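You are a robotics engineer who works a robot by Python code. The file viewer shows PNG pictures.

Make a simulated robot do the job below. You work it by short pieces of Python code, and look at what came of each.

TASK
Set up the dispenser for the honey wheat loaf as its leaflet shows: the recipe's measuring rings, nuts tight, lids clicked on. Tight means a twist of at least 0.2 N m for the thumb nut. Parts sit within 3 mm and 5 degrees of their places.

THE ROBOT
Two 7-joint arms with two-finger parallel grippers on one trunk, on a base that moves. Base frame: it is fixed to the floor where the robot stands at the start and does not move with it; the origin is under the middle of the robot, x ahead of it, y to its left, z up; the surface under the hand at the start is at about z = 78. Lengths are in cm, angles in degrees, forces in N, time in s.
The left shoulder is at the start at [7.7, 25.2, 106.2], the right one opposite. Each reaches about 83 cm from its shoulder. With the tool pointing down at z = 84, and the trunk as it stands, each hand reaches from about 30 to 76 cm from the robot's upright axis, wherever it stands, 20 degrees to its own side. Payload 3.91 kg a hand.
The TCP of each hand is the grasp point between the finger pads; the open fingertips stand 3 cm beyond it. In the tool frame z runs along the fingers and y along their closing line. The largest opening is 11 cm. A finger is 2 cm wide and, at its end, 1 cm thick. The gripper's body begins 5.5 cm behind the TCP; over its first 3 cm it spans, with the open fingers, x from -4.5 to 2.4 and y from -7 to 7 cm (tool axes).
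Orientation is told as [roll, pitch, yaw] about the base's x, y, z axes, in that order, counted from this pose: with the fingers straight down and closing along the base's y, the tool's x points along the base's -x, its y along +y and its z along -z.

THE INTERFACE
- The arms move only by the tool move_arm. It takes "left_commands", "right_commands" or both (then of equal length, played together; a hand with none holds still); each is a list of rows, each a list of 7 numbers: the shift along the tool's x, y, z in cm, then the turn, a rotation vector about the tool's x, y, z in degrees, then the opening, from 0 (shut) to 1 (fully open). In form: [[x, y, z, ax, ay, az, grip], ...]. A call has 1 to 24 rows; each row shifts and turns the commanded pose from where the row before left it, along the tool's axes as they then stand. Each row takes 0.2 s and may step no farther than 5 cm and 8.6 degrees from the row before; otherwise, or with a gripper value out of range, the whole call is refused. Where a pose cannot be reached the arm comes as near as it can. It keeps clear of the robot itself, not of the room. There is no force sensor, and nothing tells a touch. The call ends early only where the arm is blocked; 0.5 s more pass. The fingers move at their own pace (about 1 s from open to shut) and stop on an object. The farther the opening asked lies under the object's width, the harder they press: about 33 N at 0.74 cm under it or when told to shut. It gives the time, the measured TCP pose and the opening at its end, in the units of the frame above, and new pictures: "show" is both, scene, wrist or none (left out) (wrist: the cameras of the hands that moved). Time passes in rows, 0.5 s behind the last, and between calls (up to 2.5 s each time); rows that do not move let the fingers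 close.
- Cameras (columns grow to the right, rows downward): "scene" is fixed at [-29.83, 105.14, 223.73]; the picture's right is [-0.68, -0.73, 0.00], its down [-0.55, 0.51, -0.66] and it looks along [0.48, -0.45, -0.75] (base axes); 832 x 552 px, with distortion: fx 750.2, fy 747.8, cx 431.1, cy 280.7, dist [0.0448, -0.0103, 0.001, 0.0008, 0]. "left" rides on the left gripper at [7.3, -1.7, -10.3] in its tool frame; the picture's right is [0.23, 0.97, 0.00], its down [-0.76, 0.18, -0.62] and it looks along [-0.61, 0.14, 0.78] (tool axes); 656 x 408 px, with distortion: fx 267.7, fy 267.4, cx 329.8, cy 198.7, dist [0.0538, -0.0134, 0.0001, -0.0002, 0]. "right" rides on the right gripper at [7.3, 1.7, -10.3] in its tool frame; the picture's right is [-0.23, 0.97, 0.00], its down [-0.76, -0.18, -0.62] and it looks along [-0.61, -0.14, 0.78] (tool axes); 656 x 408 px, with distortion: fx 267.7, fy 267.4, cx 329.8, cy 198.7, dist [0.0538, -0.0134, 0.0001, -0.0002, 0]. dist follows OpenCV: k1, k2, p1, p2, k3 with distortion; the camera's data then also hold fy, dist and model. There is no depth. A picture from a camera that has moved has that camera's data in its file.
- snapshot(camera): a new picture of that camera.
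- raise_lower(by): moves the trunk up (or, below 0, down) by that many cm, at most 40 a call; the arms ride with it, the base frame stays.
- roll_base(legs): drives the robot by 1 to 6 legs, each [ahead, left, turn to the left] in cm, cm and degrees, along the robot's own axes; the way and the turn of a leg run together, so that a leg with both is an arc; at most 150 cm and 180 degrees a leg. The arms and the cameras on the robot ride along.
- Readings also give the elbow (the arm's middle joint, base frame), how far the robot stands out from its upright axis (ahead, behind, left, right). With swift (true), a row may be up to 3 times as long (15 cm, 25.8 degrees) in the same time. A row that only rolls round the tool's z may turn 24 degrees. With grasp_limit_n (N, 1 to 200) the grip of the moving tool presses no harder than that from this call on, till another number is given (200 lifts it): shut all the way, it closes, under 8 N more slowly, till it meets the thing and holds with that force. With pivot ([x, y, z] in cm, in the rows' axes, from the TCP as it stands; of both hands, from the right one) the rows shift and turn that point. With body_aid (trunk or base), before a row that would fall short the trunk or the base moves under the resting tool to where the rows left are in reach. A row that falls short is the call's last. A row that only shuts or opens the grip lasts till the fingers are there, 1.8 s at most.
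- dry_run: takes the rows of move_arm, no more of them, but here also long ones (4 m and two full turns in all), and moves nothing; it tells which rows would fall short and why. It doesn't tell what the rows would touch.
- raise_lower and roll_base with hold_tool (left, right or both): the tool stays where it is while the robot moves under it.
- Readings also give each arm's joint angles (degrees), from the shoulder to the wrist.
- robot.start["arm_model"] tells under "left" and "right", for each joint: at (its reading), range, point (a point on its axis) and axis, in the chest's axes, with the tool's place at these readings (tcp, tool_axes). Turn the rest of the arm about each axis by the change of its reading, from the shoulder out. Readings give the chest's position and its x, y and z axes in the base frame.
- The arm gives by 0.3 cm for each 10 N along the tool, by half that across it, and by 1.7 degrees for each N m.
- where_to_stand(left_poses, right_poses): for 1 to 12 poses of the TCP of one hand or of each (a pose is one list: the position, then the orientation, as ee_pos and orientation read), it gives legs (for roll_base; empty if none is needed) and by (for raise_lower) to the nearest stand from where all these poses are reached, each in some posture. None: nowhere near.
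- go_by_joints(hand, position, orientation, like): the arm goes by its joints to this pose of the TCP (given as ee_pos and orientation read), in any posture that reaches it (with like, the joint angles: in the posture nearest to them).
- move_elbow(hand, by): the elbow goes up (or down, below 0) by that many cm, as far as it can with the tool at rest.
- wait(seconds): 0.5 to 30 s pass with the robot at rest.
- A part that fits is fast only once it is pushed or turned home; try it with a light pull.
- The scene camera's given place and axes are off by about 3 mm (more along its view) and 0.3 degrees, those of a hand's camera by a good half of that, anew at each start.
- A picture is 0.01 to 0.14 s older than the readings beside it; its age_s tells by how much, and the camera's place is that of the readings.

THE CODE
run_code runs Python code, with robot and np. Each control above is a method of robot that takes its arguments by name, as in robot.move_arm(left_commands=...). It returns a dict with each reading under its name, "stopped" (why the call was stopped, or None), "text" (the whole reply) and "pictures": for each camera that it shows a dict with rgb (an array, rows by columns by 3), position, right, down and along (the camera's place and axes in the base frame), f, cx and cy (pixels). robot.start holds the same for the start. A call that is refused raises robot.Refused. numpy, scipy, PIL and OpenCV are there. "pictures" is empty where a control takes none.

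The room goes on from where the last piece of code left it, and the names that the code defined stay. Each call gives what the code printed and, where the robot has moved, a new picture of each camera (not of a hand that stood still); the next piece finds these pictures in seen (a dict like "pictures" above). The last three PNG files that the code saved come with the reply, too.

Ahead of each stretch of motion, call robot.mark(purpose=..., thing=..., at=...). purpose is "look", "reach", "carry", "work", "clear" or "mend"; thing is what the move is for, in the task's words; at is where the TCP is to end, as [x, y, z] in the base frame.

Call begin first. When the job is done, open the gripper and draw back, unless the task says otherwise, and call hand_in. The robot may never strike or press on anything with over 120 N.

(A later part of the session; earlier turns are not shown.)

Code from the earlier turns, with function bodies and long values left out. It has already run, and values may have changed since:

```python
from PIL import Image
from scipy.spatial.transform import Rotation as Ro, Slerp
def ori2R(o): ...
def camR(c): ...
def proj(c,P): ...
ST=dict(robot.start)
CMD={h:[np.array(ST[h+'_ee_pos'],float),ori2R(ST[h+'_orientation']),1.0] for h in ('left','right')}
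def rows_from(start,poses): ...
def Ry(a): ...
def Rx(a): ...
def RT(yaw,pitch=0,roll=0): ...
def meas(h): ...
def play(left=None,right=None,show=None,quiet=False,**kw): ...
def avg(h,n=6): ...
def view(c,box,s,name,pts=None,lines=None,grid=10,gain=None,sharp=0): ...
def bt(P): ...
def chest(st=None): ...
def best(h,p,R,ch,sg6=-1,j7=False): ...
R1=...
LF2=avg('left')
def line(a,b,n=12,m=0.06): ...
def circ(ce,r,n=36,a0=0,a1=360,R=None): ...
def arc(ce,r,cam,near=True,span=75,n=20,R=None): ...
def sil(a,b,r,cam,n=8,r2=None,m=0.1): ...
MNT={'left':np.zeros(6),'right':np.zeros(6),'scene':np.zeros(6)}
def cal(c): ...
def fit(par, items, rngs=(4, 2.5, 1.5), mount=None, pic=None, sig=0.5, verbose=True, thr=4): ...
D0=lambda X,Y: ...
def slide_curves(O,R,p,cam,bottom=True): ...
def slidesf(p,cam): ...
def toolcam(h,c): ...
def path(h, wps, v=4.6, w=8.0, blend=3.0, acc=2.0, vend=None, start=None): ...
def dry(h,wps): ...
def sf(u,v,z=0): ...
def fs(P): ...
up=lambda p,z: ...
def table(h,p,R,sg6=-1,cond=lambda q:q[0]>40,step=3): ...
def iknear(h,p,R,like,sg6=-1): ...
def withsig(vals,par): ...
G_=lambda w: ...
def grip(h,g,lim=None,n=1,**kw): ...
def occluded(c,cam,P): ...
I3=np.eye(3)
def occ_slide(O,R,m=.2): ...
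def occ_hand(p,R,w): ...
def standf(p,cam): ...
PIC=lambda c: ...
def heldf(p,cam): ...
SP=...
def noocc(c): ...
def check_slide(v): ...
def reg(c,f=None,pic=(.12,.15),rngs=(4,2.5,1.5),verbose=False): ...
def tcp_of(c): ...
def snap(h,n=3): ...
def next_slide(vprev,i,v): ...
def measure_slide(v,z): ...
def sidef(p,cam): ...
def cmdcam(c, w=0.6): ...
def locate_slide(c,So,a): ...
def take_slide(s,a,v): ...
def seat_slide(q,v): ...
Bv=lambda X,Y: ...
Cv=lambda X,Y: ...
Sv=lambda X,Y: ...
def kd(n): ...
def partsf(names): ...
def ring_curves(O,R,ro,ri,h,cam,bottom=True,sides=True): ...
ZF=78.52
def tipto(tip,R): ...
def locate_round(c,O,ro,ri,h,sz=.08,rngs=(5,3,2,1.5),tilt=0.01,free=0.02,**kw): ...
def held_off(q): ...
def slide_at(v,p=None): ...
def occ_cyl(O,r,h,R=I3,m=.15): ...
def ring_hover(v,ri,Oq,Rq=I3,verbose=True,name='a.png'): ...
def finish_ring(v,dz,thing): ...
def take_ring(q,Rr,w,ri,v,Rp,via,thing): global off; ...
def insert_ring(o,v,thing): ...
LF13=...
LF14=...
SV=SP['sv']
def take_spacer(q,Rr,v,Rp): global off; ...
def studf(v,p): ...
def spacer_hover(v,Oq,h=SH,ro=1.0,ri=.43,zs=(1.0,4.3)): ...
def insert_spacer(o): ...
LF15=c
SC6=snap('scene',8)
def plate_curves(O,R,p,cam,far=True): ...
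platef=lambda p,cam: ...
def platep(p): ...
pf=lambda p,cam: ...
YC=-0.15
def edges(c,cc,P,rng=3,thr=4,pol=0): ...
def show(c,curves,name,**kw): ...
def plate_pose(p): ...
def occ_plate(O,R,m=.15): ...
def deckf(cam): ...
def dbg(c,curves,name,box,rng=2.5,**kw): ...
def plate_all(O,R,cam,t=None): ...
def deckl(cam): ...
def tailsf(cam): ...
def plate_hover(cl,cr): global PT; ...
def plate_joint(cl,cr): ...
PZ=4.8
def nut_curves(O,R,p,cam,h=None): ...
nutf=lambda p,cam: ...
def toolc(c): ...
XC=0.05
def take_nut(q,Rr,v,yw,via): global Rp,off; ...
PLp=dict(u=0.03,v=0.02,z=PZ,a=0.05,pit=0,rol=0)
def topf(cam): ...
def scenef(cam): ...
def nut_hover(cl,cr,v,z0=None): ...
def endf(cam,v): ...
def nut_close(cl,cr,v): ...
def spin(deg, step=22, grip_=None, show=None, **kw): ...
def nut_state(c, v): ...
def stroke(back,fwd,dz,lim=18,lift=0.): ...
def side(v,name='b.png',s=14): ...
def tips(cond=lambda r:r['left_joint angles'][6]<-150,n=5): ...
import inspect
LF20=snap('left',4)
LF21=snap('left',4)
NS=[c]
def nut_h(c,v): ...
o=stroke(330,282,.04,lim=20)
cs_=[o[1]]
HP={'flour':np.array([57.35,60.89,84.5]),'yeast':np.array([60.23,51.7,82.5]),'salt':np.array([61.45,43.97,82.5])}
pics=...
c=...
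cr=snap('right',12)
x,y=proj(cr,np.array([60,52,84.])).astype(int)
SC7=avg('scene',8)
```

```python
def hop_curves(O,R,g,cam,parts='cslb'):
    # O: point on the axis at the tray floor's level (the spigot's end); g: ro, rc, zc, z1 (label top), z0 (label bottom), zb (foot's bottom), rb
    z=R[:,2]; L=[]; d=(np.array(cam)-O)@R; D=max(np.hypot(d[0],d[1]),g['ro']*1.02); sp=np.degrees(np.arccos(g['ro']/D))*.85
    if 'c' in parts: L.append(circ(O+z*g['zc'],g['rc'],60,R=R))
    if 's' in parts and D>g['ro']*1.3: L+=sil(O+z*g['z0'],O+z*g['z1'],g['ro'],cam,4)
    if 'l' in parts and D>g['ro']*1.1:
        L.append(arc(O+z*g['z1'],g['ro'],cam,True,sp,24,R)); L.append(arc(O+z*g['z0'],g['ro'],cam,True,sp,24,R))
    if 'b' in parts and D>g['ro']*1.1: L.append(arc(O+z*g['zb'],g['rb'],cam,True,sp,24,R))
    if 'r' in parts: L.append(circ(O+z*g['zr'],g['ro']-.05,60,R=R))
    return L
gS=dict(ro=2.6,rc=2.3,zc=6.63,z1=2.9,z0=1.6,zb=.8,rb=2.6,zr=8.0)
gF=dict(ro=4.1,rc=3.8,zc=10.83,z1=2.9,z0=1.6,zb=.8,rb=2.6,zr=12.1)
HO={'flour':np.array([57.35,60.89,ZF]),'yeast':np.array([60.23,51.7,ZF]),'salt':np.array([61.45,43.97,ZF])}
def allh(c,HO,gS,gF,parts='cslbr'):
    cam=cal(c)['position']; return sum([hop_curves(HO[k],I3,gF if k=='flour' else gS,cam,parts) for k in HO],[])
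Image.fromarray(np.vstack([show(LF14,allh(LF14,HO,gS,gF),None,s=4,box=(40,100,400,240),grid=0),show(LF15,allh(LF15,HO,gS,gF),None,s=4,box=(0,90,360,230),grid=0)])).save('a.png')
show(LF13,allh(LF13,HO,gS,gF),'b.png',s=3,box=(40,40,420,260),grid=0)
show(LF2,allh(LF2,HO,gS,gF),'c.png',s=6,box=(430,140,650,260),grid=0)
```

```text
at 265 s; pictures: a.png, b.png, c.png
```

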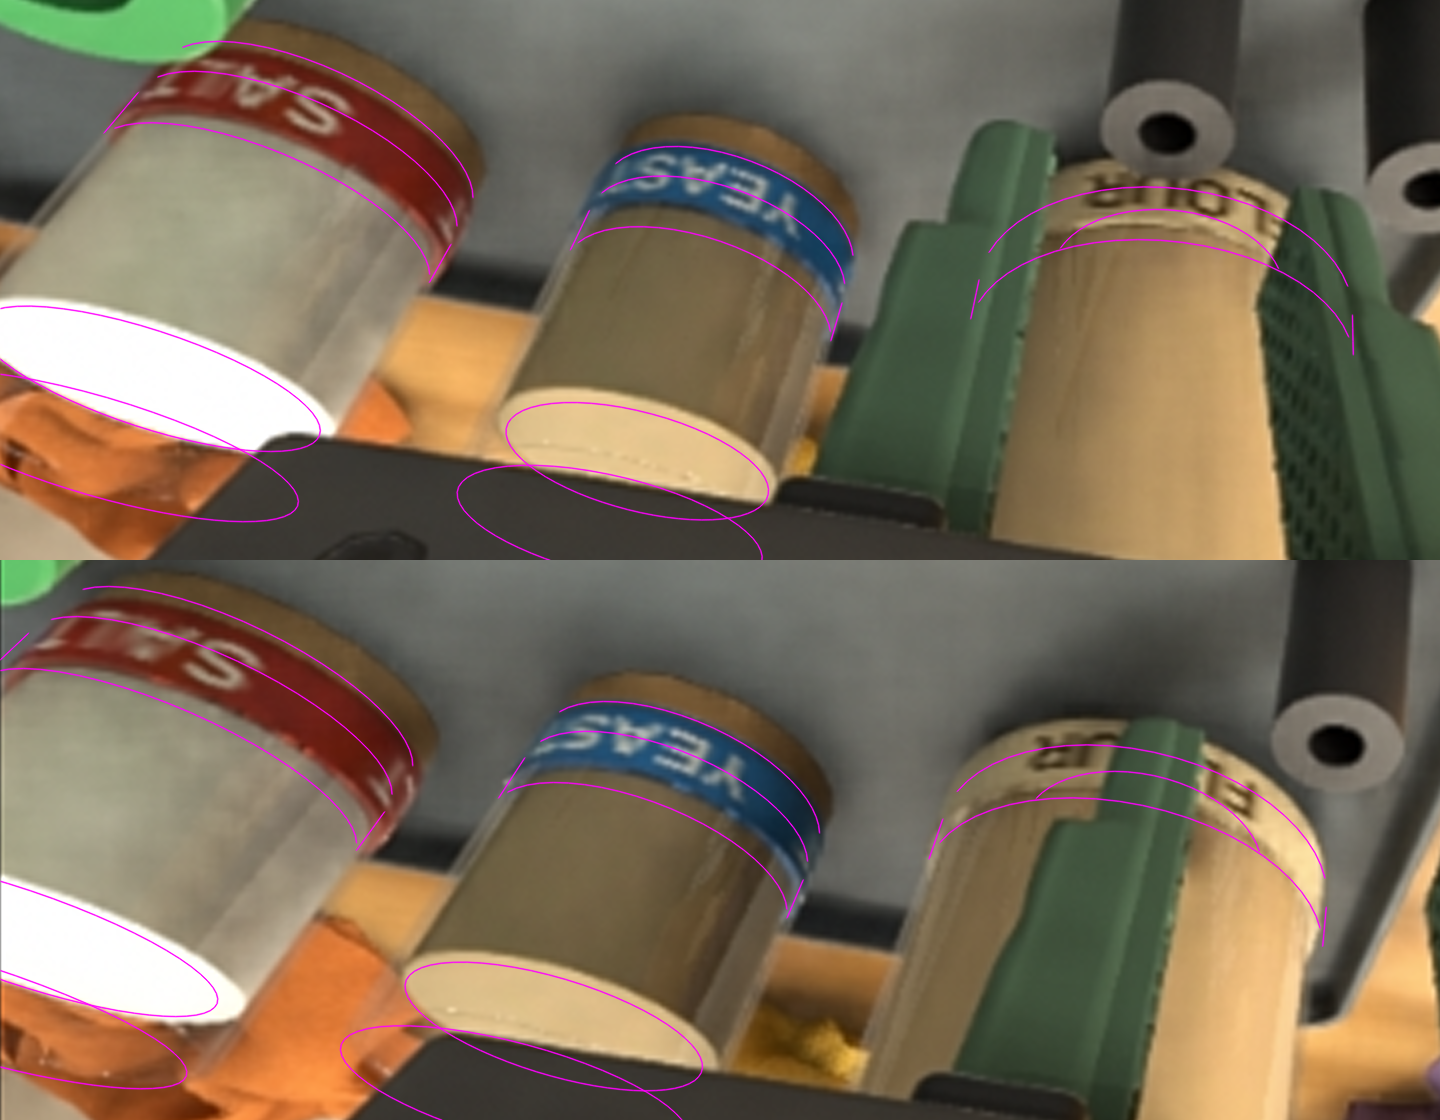

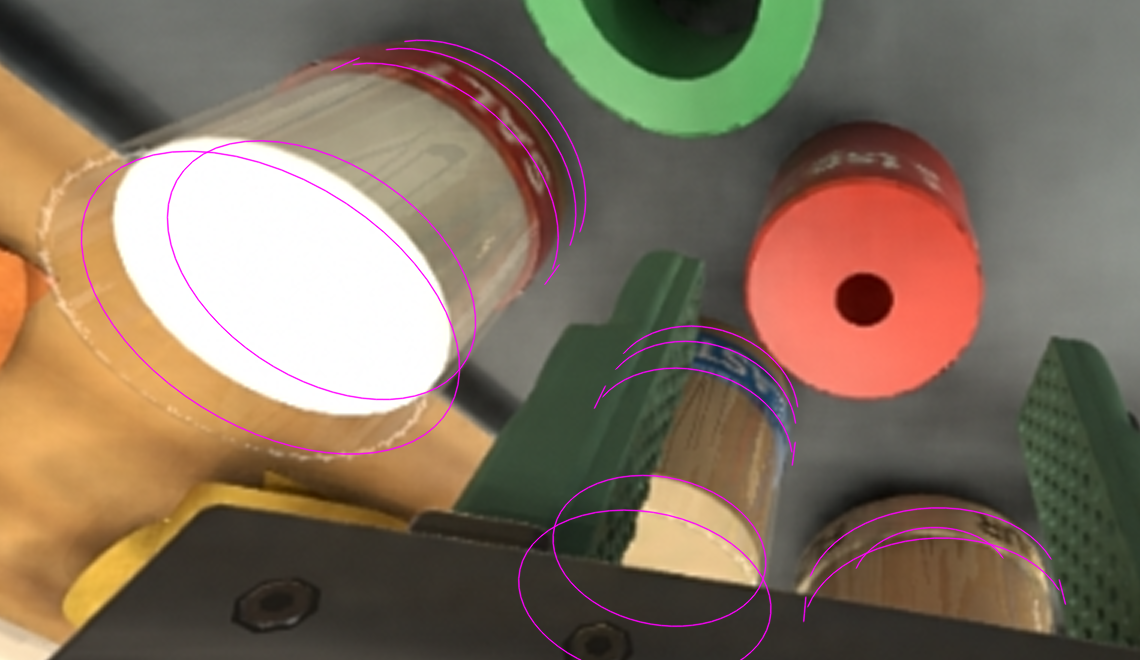

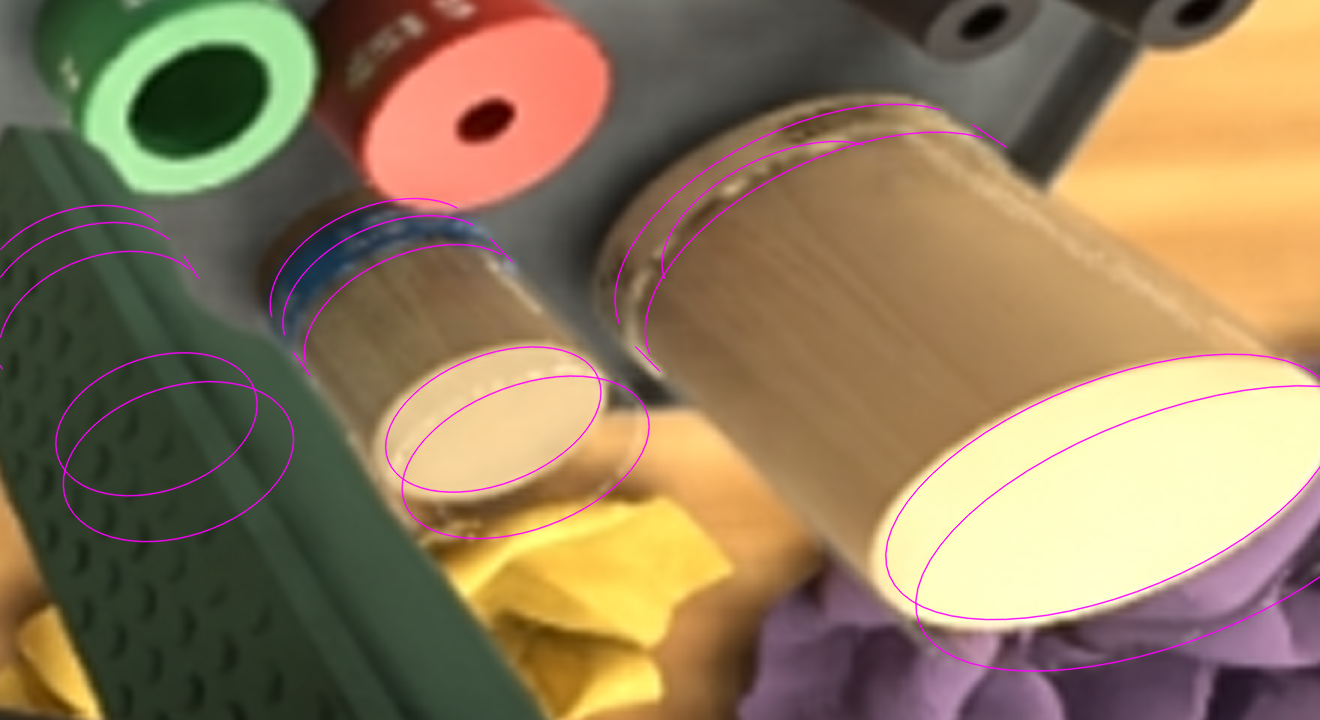

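```python
def prep(c):
    p=dict(c); 
    if p.get('cmd') is not None and p.get('cam')=='left':
        pc,Rc=meas_of(c); p['occ']=occ_hand(pc,Rc,c['st']['left_width'])
    return p
def meas_of(c): return np.array(c['st']['left_ee_pos']),ori2R(c['st']['left_orientation'])
def hf(names,parts):
    def f(p,cam):
        L=[]
        for k in names:
            s='F' if k=='flour' else 'S'; g={n:p[s+n] for n in ('ro','rc','zc','z1','z0','zb','rb') if s+n in p}
            L+=hop_curves(np.array([p[k+'x'],p[k+'y'],ZF]),I3,g,cam,parts.replace('b','') if s=='F' else parts)
        return L
    return f
par={'flourx':(57.35,.4),'floury':(60.89,.4),'yeastx':(60.2,.4),'yeasty':(51.7,.4),'saltx':(61.7,.4),'salty':(43.6,.4),
 'Sro':(2.7,.2),'Src':(2.45,.2),'Szc':(6.55,.3),'Sz1':(2.35,.3),'Sz0':(.95,.3),'Szb':(.15,.3),'Srb':(2.7,.2),
 'Fro':(4.15,.2),'Frc':(3.92,.2),'Fzc':(10.8,.3),'Fz1':(2.45,.3),'Fz0':(.95,.3)}
P13,P14,P15,P20,P21=[prep(c) for c in (LF13,LF14,LF15,LF20,LF21)]
green=occ_cyl(np.r_[bt([61,31.6,0])[:2],ZF+3.9],2.5,3.9)
for p in (P14,P15,P20,P21): p['occ']=p['occ']+green
P2=dict(LF2); P2.pop('occ',None); SC7['d']=np.array(SC6.get('d',np.zeros(6)))
Rn=dict(cr); fit({},[(Rn,lambda p,cam:plate_all(*plate_pose(PLp),cam,.77)+standf(SP,cam))],rngs=(3,2,1.5),pic=(.15,.15))
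items=[(P13,hf(['salt','yeast'],'clb')),(P14,hf(['salt','yeast','flour'],'cslb')),(P15,hf(['salt','yeast','flour'],'cslb')),(P20,hf(['salt'],'clb')),(P2,hf(['yeast','flour'],'c')),(SC7,hf(['salt','yeast','flour'],'c')),(R1,hf(['salt','yeast','flour'],'c'))]
HPp=fit(par,items,rngs=(5,3,2,1.5),pic=lambda c:(.1,.1) if c is not SC7 else (.05,.03))
gS.update({k[1:]:v for k,v in HPp.items() if k[0]=='S'}); gF.update({k[1:]:v for k,v in HPp.items() if k[0]=='F'})
for k in HO: HO[k]=np.array([HPp[k+'x'],HPp[k+'y'],ZF])
gS['zr']=7.6; gF['zr']=11.9
Image.fromarray(np.vstack([show(P14,allh(P14,HO,gS,gF),None,s=4,box=(40,100,400,240),grid=0),show(P15,allh(P15,HO,gS,gF),None,s=4,box=(0,90,360,230),grid=0)])).save('a.png')
show(P13,allh(P13,HO,gS,gF),'b.png',s=3,box=(40,40,420,260),grid=0)
Image.fromarray(np.hstack([show(SC7,allh(SC7,HO,gS,gF),None,s=7,box=(280,305,380,410),grid=0),show(P21,allh(P21,HO,gS,gF),None,s=7,box=(556,265,656,370),grid=0)])).save('c.png')
```

```text
edges [(401, 0.23)]
flourx=57.49(0.06) floury=60.78(0.06) yeastx=60.31(0.06) yeasty=51.67(0.05) saltx=61.84(0.06) salty=43.84(0.05) Sro=2.64(0.01) Src=2.50(0.01) Szc=6.55(0.05) Sz1=2.34(0.06) Sz0=0.80(0.06) Szb=-0.09(0.07) Srb=2.57(0.03) Fro=4.09(0.03) Frc=3.91(0.02) Fzc=10.76(0.06) Fz1=2.55(0.07) Fz0=0.86(0.08)
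  edges [(86, 0.77), (204, 0.22), (226, 0.25), (101, 0.35), (120, 0.1), (180, 0.1), (58, 0.13)]
at 265 s; pictures: a.png, b.png, c.png
```

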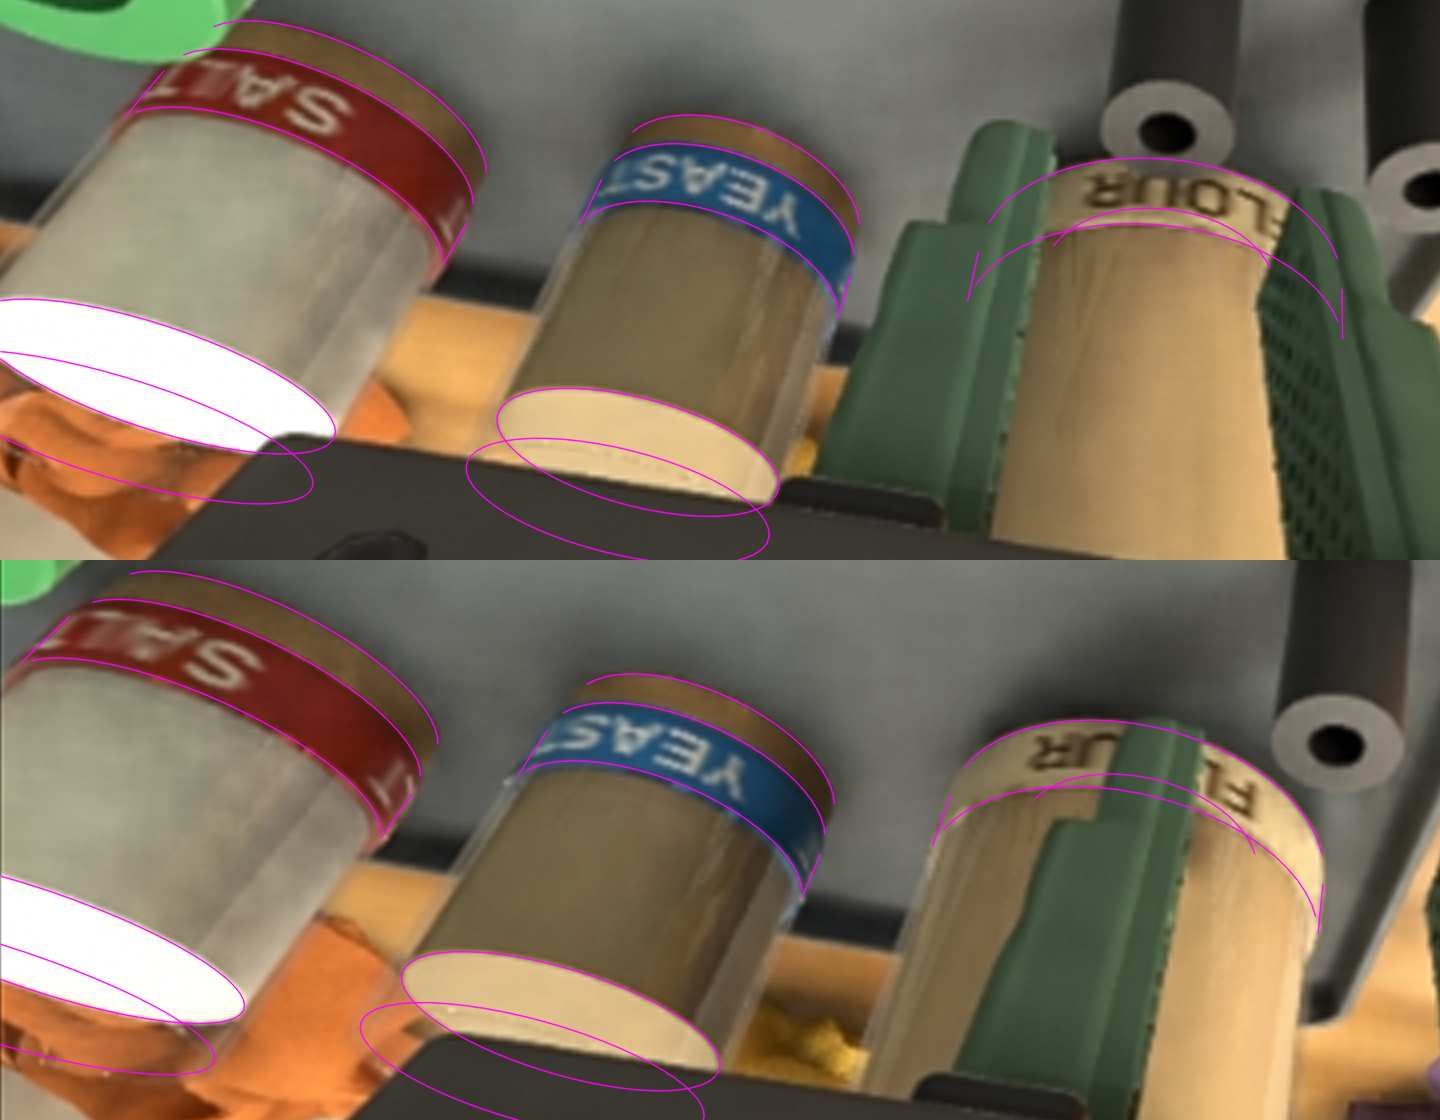

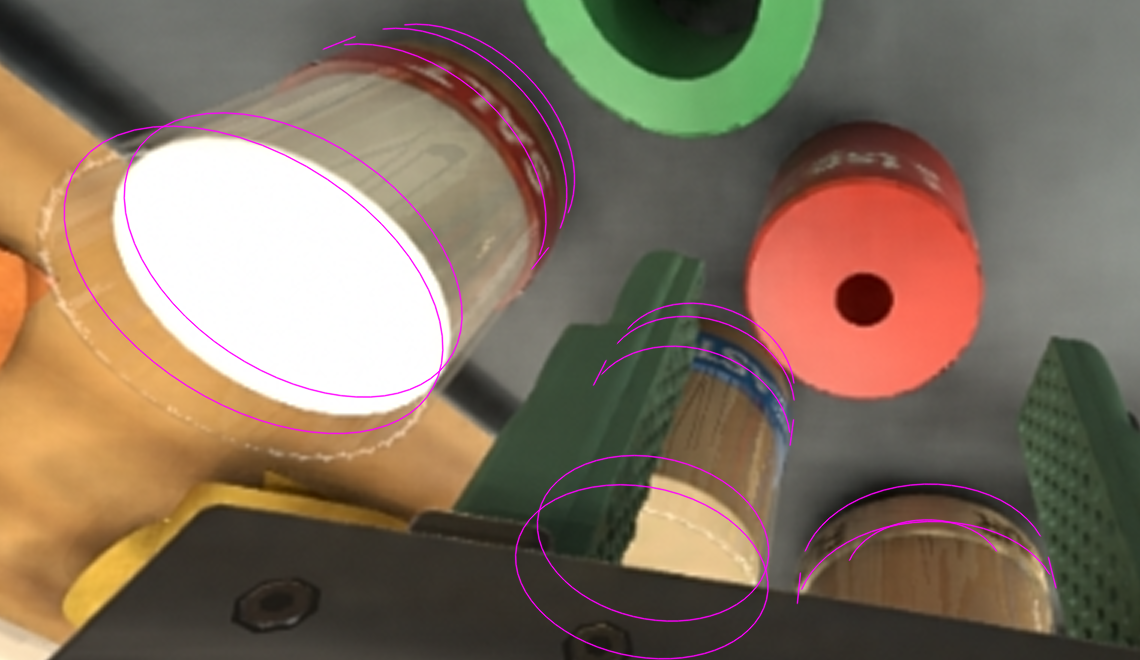

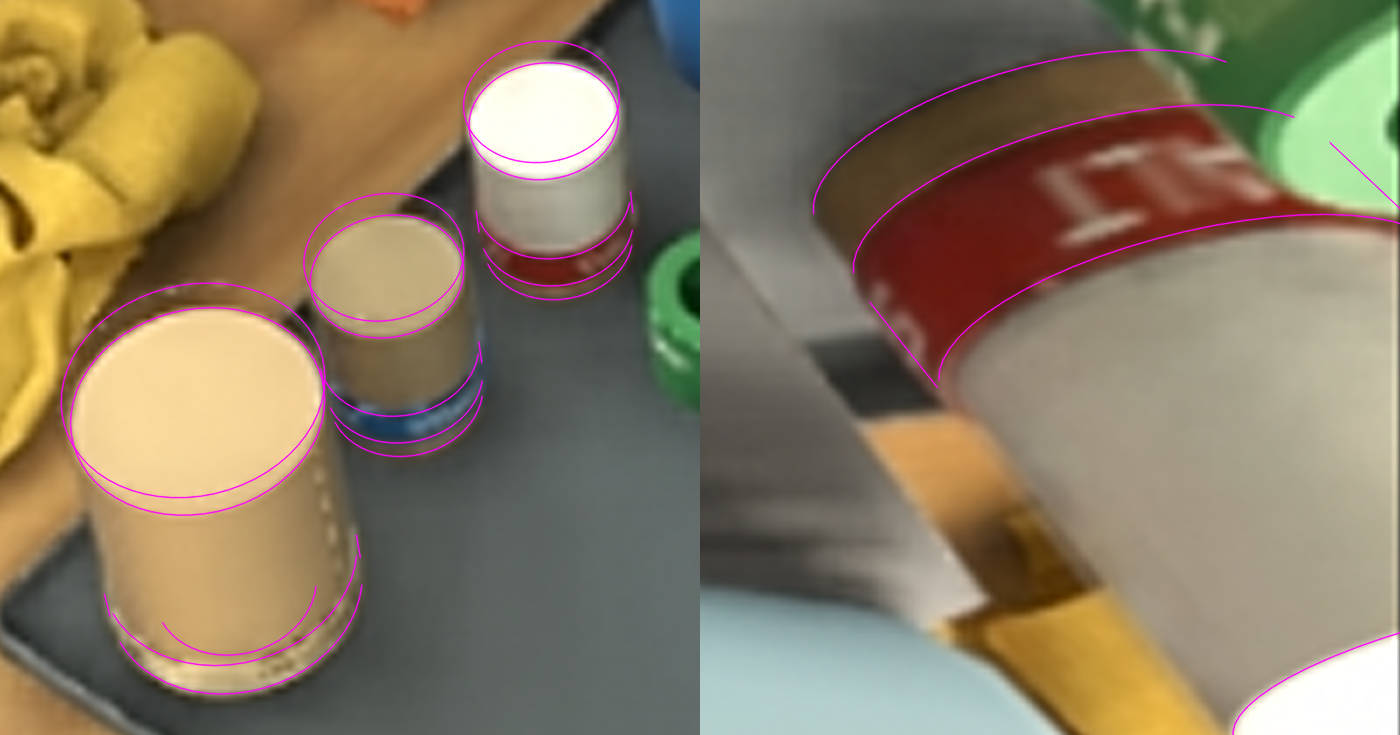

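```python
P13=prep(LF13); print(P13.get('d'), LF13['st']['left_ee_pos'], LF13['position']); P13['d']=np.zeros(6)
par2={k:(v,.05 if k[0] in 'SF' else .15) for k,v in HPp.items()}
P13['occ']=P13['occ']
fit({},[(P13,lambda p,cam:[circ(HO['salt']+[0,0,gS['zc']],gS['rc'],60),circ(np.array([53.78,49.33,ZF+3.91]),2.46,40)])],rngs=(12,8,5,3,2),pic=(.3,.3)); print(P13['d'])
Image.fromarray(np.vstack([np.hstack([show(P13,[circ(HO['salt']+[0,0,z],2.58,60),circ(HO['yeast']+[0,0,z],2.58,60),circ(HO['salt']+[0,0,gS['zc']],gS['rc'],60)],None,s=2.7,box=(45,70,305,235),grid=0) for z in zz]) for zz in ((7.6,7.8),)])).save('a.png')
Image.fromarray(np.hstack([show(SC7,[circ(HO['flour']+[0,0,z],4.05,60)],None,s=10,box=(285,335,333,385),grid=0) for z in (11.8,12.0,12.2)])).save('b.png')
for k,v,zr in (('salt',-9,7.75),('yeast',0,7.75),('flour',9,12.0)):
    for yw in (-100,-80):
        for p in (HO[k]+[0,0,zr-1],HO[k]+[0,0,zr+5],sf(0,v,PZ-.83+zr-1),sf(0,v,PZ-.83+zr+6)):
            m,Q,El,d=best('left',p,RT(yw),chest()); print(k,yw,p.round(1),round(m),round(d,1),None if Q is None else Q.round())
```

```text
[-0.04  0.    0.02  0.    0.   -0.  ] [53.73, 49.25, 87.87] [50.48 42.57 98.17]

  edges [(100, 0.16)]
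[ 0.25 -0.08  0.07 -0.07 -0.22  0.42]
salt -100 [61.8 43.8 85.3] 43 54.3 [106.  80. -99.  76.  93. -72. -96.]
salt -100 [61.8 43.8 91.3] 42 53.3 [-24. 103.  28.  79. 103. -71. -96.]
salt -100 [ 64.1 -20.4 102.3] 28 56.1 [ 130.    5. -103.   69.  108.  -84.  -30.]
salt -100 [ 64.1 -20.4 109.3] 26 57.2 [ 139.    3. -107.   65.  119.  -87.  -34.]
salt -80 [61.8 43.8 85.3] 43 54.3 [106.  80. -99.  76.  93. -72. -76.]
salt -80 [61.8 43.8 91.3] 42 53.3 [-24. 103.  28.  79. 103. -71. -76.]
salt -80 [ 64.1 -20.4 102.3] 28 56.1 [ 130.    5. -103.   69.  108.  -84.  -10.]
salt -80 [ 64.1 -20.4 109.3] 26 57.2 [ 139.    3. -107.   65.  119.  -87.  -14.]
yeast -100 [60.3 51.7 85.3] 27 58.0 [ 108.   80. -104.   62.   99.  -71. -111.]
yeast -100 [60.3 51.7 91.3] 32 57.2 [ -22.  103.   23.   65.  109.  -71. -112.]
yeast -100 [ 61.7 -11.7 102.3] 34 49.4 [ 136.   21. -110.   90.  110.  -79.  -27.]
yeast -100 [ 61.7 -11.7 109.3] 28 50.7 [ 142.   20. -107.   87.  116.  -85.  -29.]
yeast -80 [60.3 51.7 85.3] 27 58.0 [ 108.   80. -104.   62.   99.  -71.  -91.]
yeast -80 [60.3 51.7 91.3] 32 57.2 [-22. 103.  23.  65. 109. -71. -92.]
yeast -80 [ 61.7 -11.7 102.3] 34 49.4 [ 136.   21. -110.   90.  110.  -79.   -7.]
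yeast -80 [ 61.7 -11.7 109.3] 28 50.7 [ 142.   20. -107.   87.  116.  -85.   -9.]
flour -100 [57.5 60.8 89.5] 7 62.2 [ 115.   42.  109.   40. -105.  -78. -172.]
flour -100 [57.5 60.8 95.5] 9 61.8 [ -23.  107.   13.   43.  126.  -76. -133.]
flour -100 [ 59.4  -3.  106.6] 28 44.3 [ 139.   37. -104.  104.  109.  -87.  -27.]
flour -100 [ 59.4  -3.  113.6] 22 46.4 [ 145.   35. -101.   98.  115.  -93.  -29.]
flour -80 [57.5 60.8 89.5] 7 62.2 [ 115.   42.  109.   40. -105.  -78. -152.]
flour -80 [57.5 60.8 95.5] 9 61.8 [ -23.  107.   13.   43.  126.  -76. -113.]
flour -80 [ 59.4  -3.  106.6] 28 44.3 [ 139.   37. -104.  104.  109.  -87.   -7.]
flour -80 [ 59.4  -3.  113.6] 22 46.4 [ 145.   35. -101.   98.  115.  -93.   -9.]
at 265 s; pictures: a.png, b.png
```

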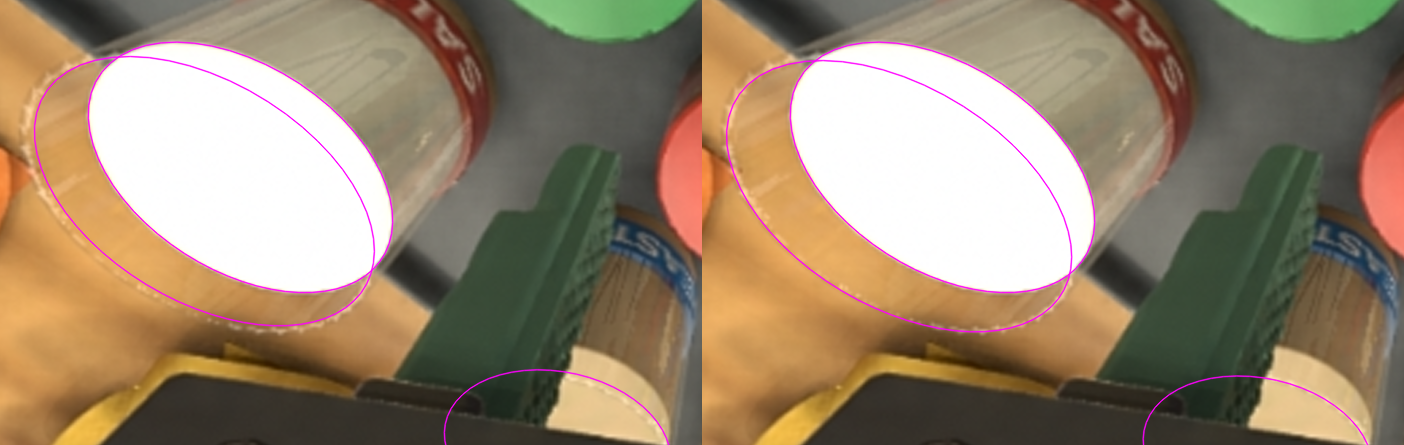

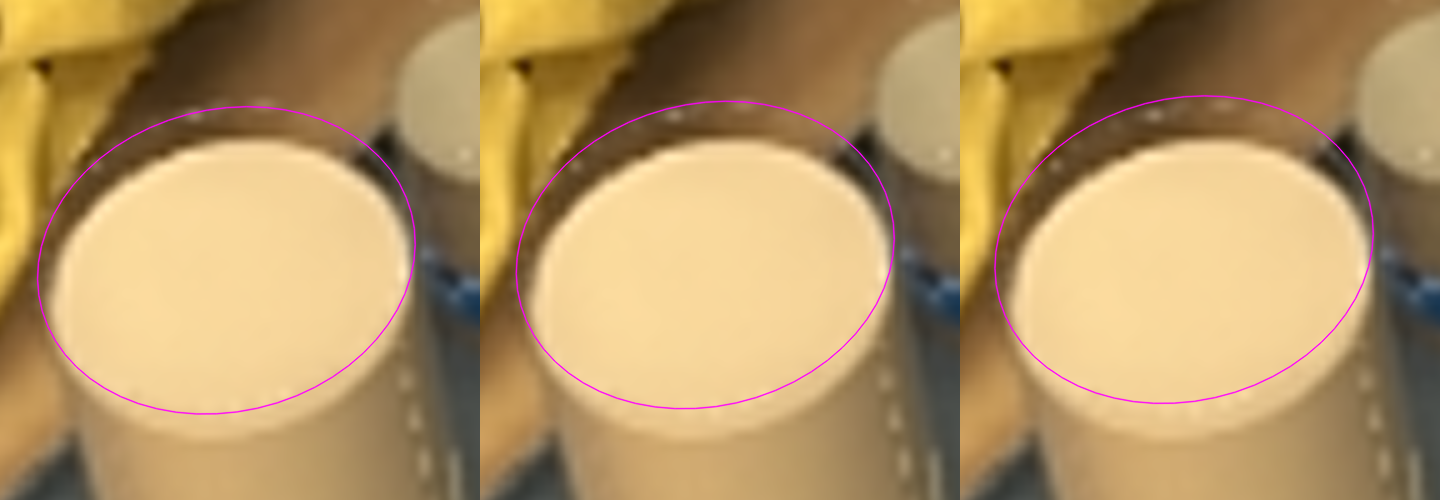

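```python
gS['zr']=7.72; gF['zr']=11.9
p0,R0_,_=CMD['left']; Rh=RT(-90); hv=HO['salt']+[0,0,gS['zr']+4.6]
robot.mark(purpose='clear',thing='second thumb nut',at=(p0+[0,0,3]).tolist())
w1=[(p0,R0_,G_(4.0))]+path('left',[(p0+[0,0,2.6],RT(126),G_(4.0),2.5),(np.array([58.5,12,102.5]),RT(170),G_(7.2)),(np.array([61,36,98]),RT(-112)),(hv+[0,0,2.5],Rh),(hv,Rh,G_(7.2),1.8)],w=8.3,blend=2.0,start=[p0,R0_,G_(4.0)])
print(len(w1),robot.dry_run(left_commands=rows_from(CMD['left'],w1))['text']); play(left=w1[:3],grasp_limit_n=22)
robot.mark(purpose='reach',thing='salt hopper',at=(HO['salt']+[0,0,gS['zr']-1]).tolist())
play(left=w1[3:],show='wrist'); print('short' in ST['text'])
def hop_loc(c,k,O,sz=.05,parts='cl',tilt=.01,rngs=(6,4,2.5,1.5),sxy=.4):
    g=gF if k=='flour' else gS; pc,Rc=c['cmd'][:2]; c['occ']=occ_hand(pc,Rc,c['st']['left_width'])
    f=lambda p,cam:hop_curves(np.array([p['x'],p['y'],p['z']]),Ry(p['pit'])@Rx(p['rol']),dict(g,rc=p['rc']),cam,parts)
    H=fit(dict(x=(O[0],sxy),y=(O[1],sxy),z=(O[2],sz),rc=(g['rc'],.015),pit=(0,tilt),rol=(0,tilt)),[(c,f)],rngs=rngs)
    return np.array([H['x'],H['y'],H['z']]),H,f
c=snap('left',4); cmdcam(c,.6); LF23=c
q,H,f=hop_loc(c,'salt',HO['salt']); print(q,held_off(q))
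show(c,f(H,cal(c)['position']),'a.png',s=5,box=(230,40,440,220))
```

```text
22 every row is in reach
left pos [ 58.06   3.55 102.21] ori [0.2, -0.2, 130.1] w 7.21 | meas-cmd [-0.   -0.06 -0.13] [ 0.02  0.28 -0.06] | J [117.3, 49.4, -83.0, 112.7, 95.2, -97.7, -157.0] stopped None t 266.9
left pos [61.89 43.66 90.63] ori [-0.4, -0.3, -90.1] w 7.21 | meas-cmd [ 0.05 -0.18 -0.21] [-0.3  0.4 -0.1] | J [102.5, 82.0, -86.3, 77.9, 90.3, -81.7, -85.3] stopped None t 271.1
False
x=61.89(0.01) y=43.94(0.02) z=78.54(0.04) rc=2.52(0.01) pit=0.00(0.01) rol=-0.00(0.01)
  edges [(101, 0.21)]
[61.89 43.94 78.54] [ 0.09  0.06 12.3 ]
at 271 s; pictures: scene, left, a.png
```

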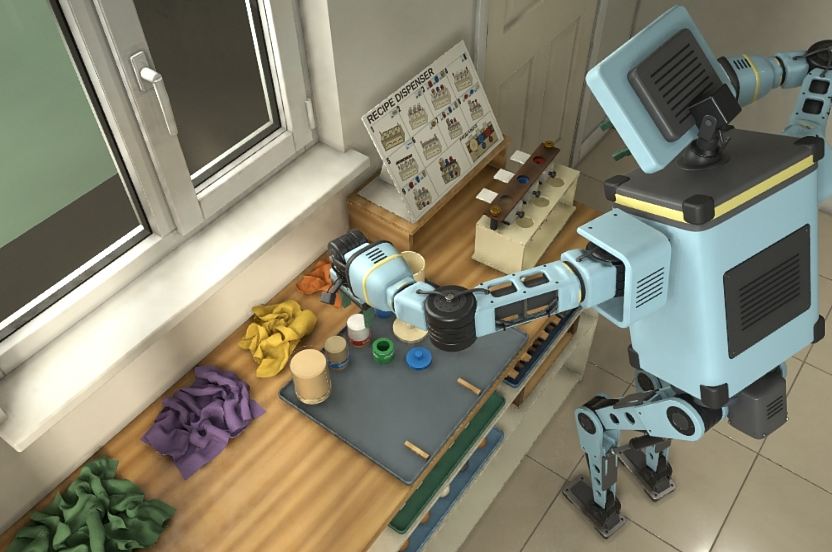

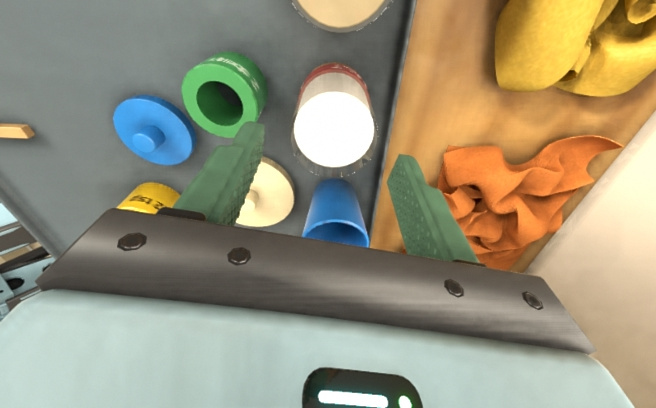

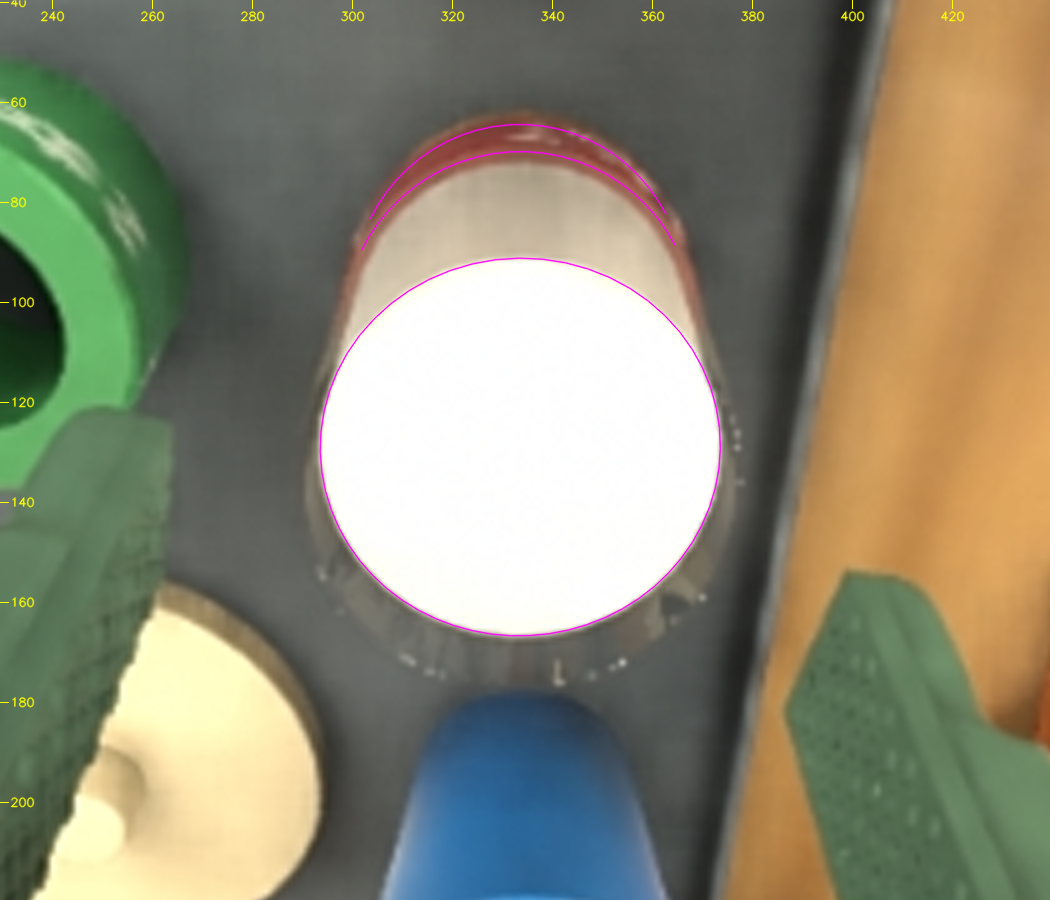

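```python
def hop_take(k,q,Rh,wo,depth=1.0,lim=22):
    global offH
    g=gF if k=='flour' else gS
    pg=np.r_[q[:2],ZF+g['zr']-depth]-Rh@np.array([XC,YC,0])
    play(left=path('left',[(pg+[0,0,4.2],Rh,G_(wo),1.6),(pg,Rh,G_(wo),1.6)],blend=.4,acc=.8))
    if abs(meas('left')[0][2]-pg[2])>0.4: return
    grip('left',0,lim=lim)
    if abs(ST['left_width']-2*g['ro'])>.5: return
    c=snap('left',4); cmdcam(c,1.0); q2,H,f=hop_loc(c,k,np.r_[q[:2],ZF],sz=.04,tilt=.3,sxy=.2); offH=held_off(q2); print('off',offH)
    show(c,f(H,cal(c)['position']),'a.png',s=4,box=(200,60,460,270)); return pg
pg=hop_take('salt',q,Rh,6.7)
if pg is not None:
    robot.mark(purpose='carry',thing='salt hopper into the right hole of the plate',at=sf(0,-9,PZ-.83+gS['zr']-1).tolist())
    play(left=path('left',[(pg+[0,0,1.2],Rh,0,1.0),(pg+[0,0,3.2],Rh,0,2.5)],blend=.3,acc=1.0),show='both')
    cr=snap('right',8); x,y=proj(cr,pg-[0,0,4]).astype(int)
    Image.fromarray(np.hstack([view(cr,(x-25,y-30,x+25,y+30),11,None,grid=0,gain=.7,sharp=.5)[::-1,::-1],view(avg('scene',4),(330,290,390,350),11,None,grid=0,sharp=.5)])).save('b.png')
```

```text
left pos [62.01 43.71 85.24] ori [-0.3, -0.2, -90.2] w 6.71 | meas-cmd [-0.03 -0.18  0.  ] [-0.2  0.3 -0.2] | J [102.6, 79.7, -95.4, 75.0, 92.7, -72.8, -86.1] stopped None t 272.4
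left pos [62.01 43.71 85.22] ori [-0.4, -0.2, -90.0] w 5.35 | meas-cmd [-0.03 -0.18 -0.02] [-0.2  0.4 -0. ] | J [102.5, 79.7, -95.4, 75.0, 92.7, -72.8, -86.1] stopped None t 273.1
x=61.88(0.02) y=43.99(0.02) z=78.47(0.03) rc=2.52(0.01) pit=-0.14(0.23) rol=-0.77(0.21)
  edges [(92, 0.46)]
off [ 0.1  -0.16  6.77]
left pos [62.04 43.82 88.4 ] ori [-0.4, -0.2, -90.0] w 5.36 | meas-cmd [-0.   -0.07 -0.04] [-0.2  0.4 -0. ] | J [105.0, 81.2, -92.8, 76.7, 91.6, -77.7, -85.7] stopped None t 274.2
at 274 s; pictures: scene, left, a.png, b.png
```

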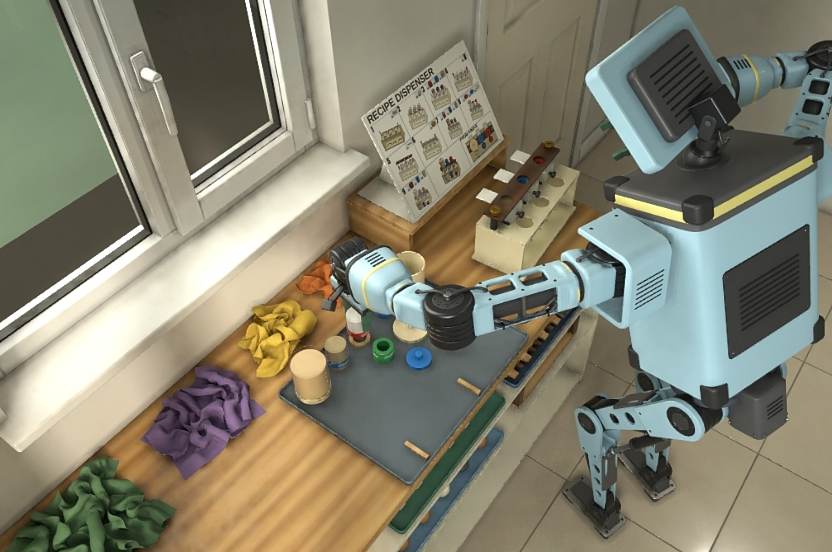

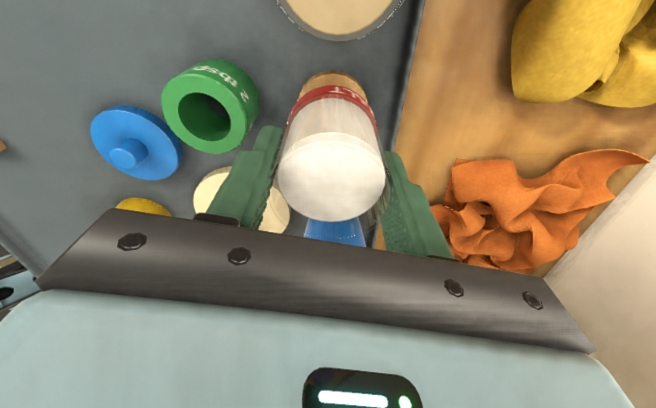

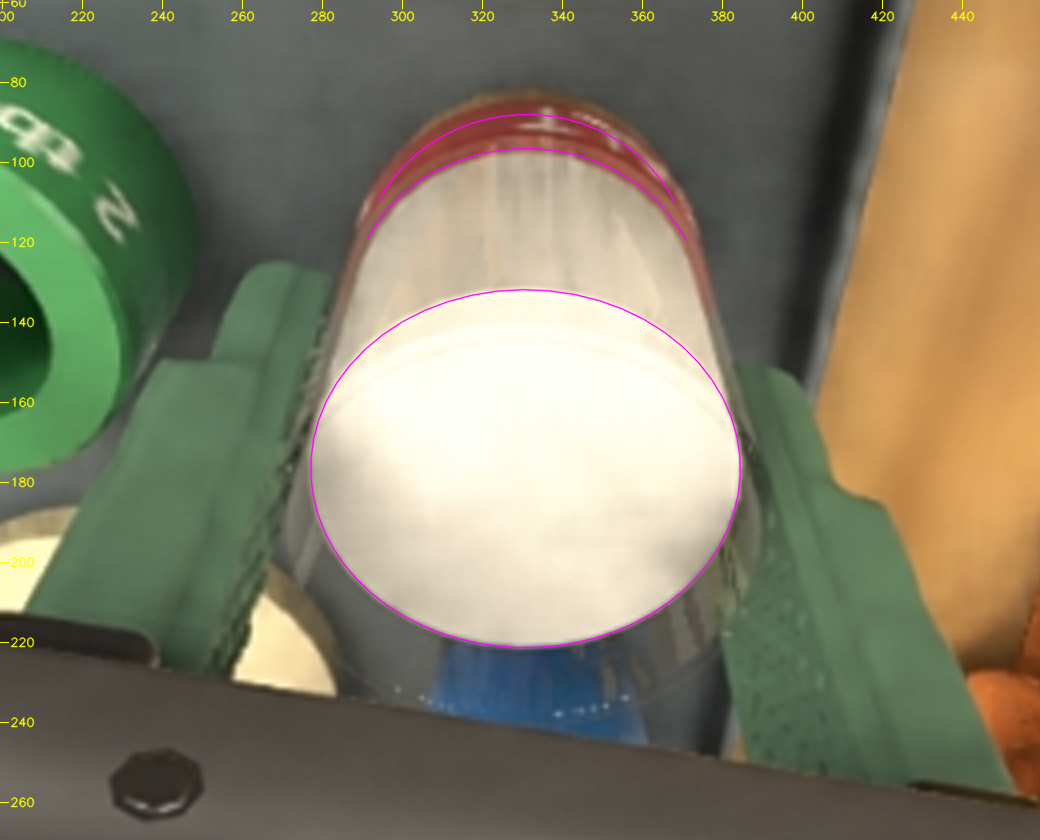

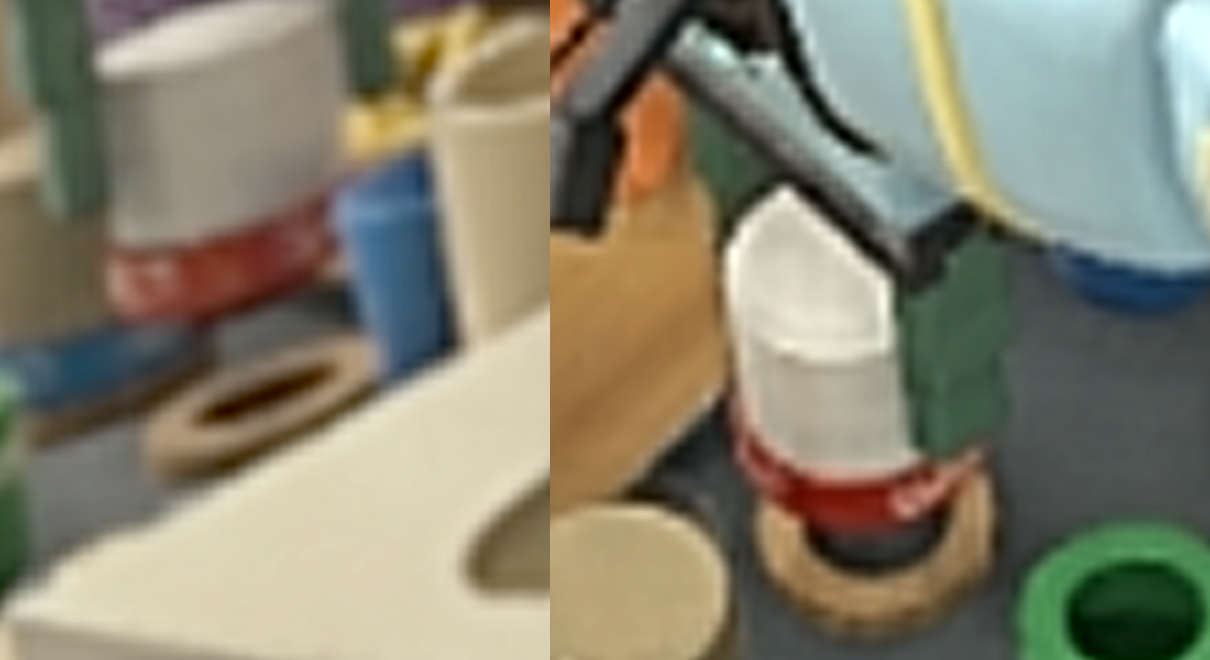

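```python
c=snap('left',6); cmdcam(c,1.0); LF24=c
O=CMD['left'][0]+Rh@np.array([.05,-.15,6.72])
q2,H,f=hop_loc(c,'salt',O,sz=.2,parts='c',sxy=.2); print(held_off(q2))
a=show(c,hop_curves(q2,I3,gS,cal(c)['position'],'clr')+[arc(q2+[0,0,2.34],2.5,cal(c)['position'],True,50)],None,s=6,box=(270,65,390,245),grid=10)
b=view(c,(270,65,390,245),6,None,grid=0,gain=1.5)
Image.fromarray(np.hstack([a,b])).save('a.png')
print(MNT)
```

```text
x=61.85(0.02) y=44.19(0.04) z=81.83(0.06) rc=2.50(0.01) pit=-0.00(0.01) rol=-0.00(0.01)
  edges [(52, 0.1)]
[ 0.31 -0.19  6.61]
{'left': array([-0.05, -0.1 ,  0.1 ,  0.04,  0.03,  0.01]), 'right': array([-0.01,  0.17, -0.13,  0.12,  0.01, -0.07]), 'scene': array([-0.03,  0.01, -0.06, -0.12, -0.03,  0.02])}
at 274 s; pictures: a.png
```

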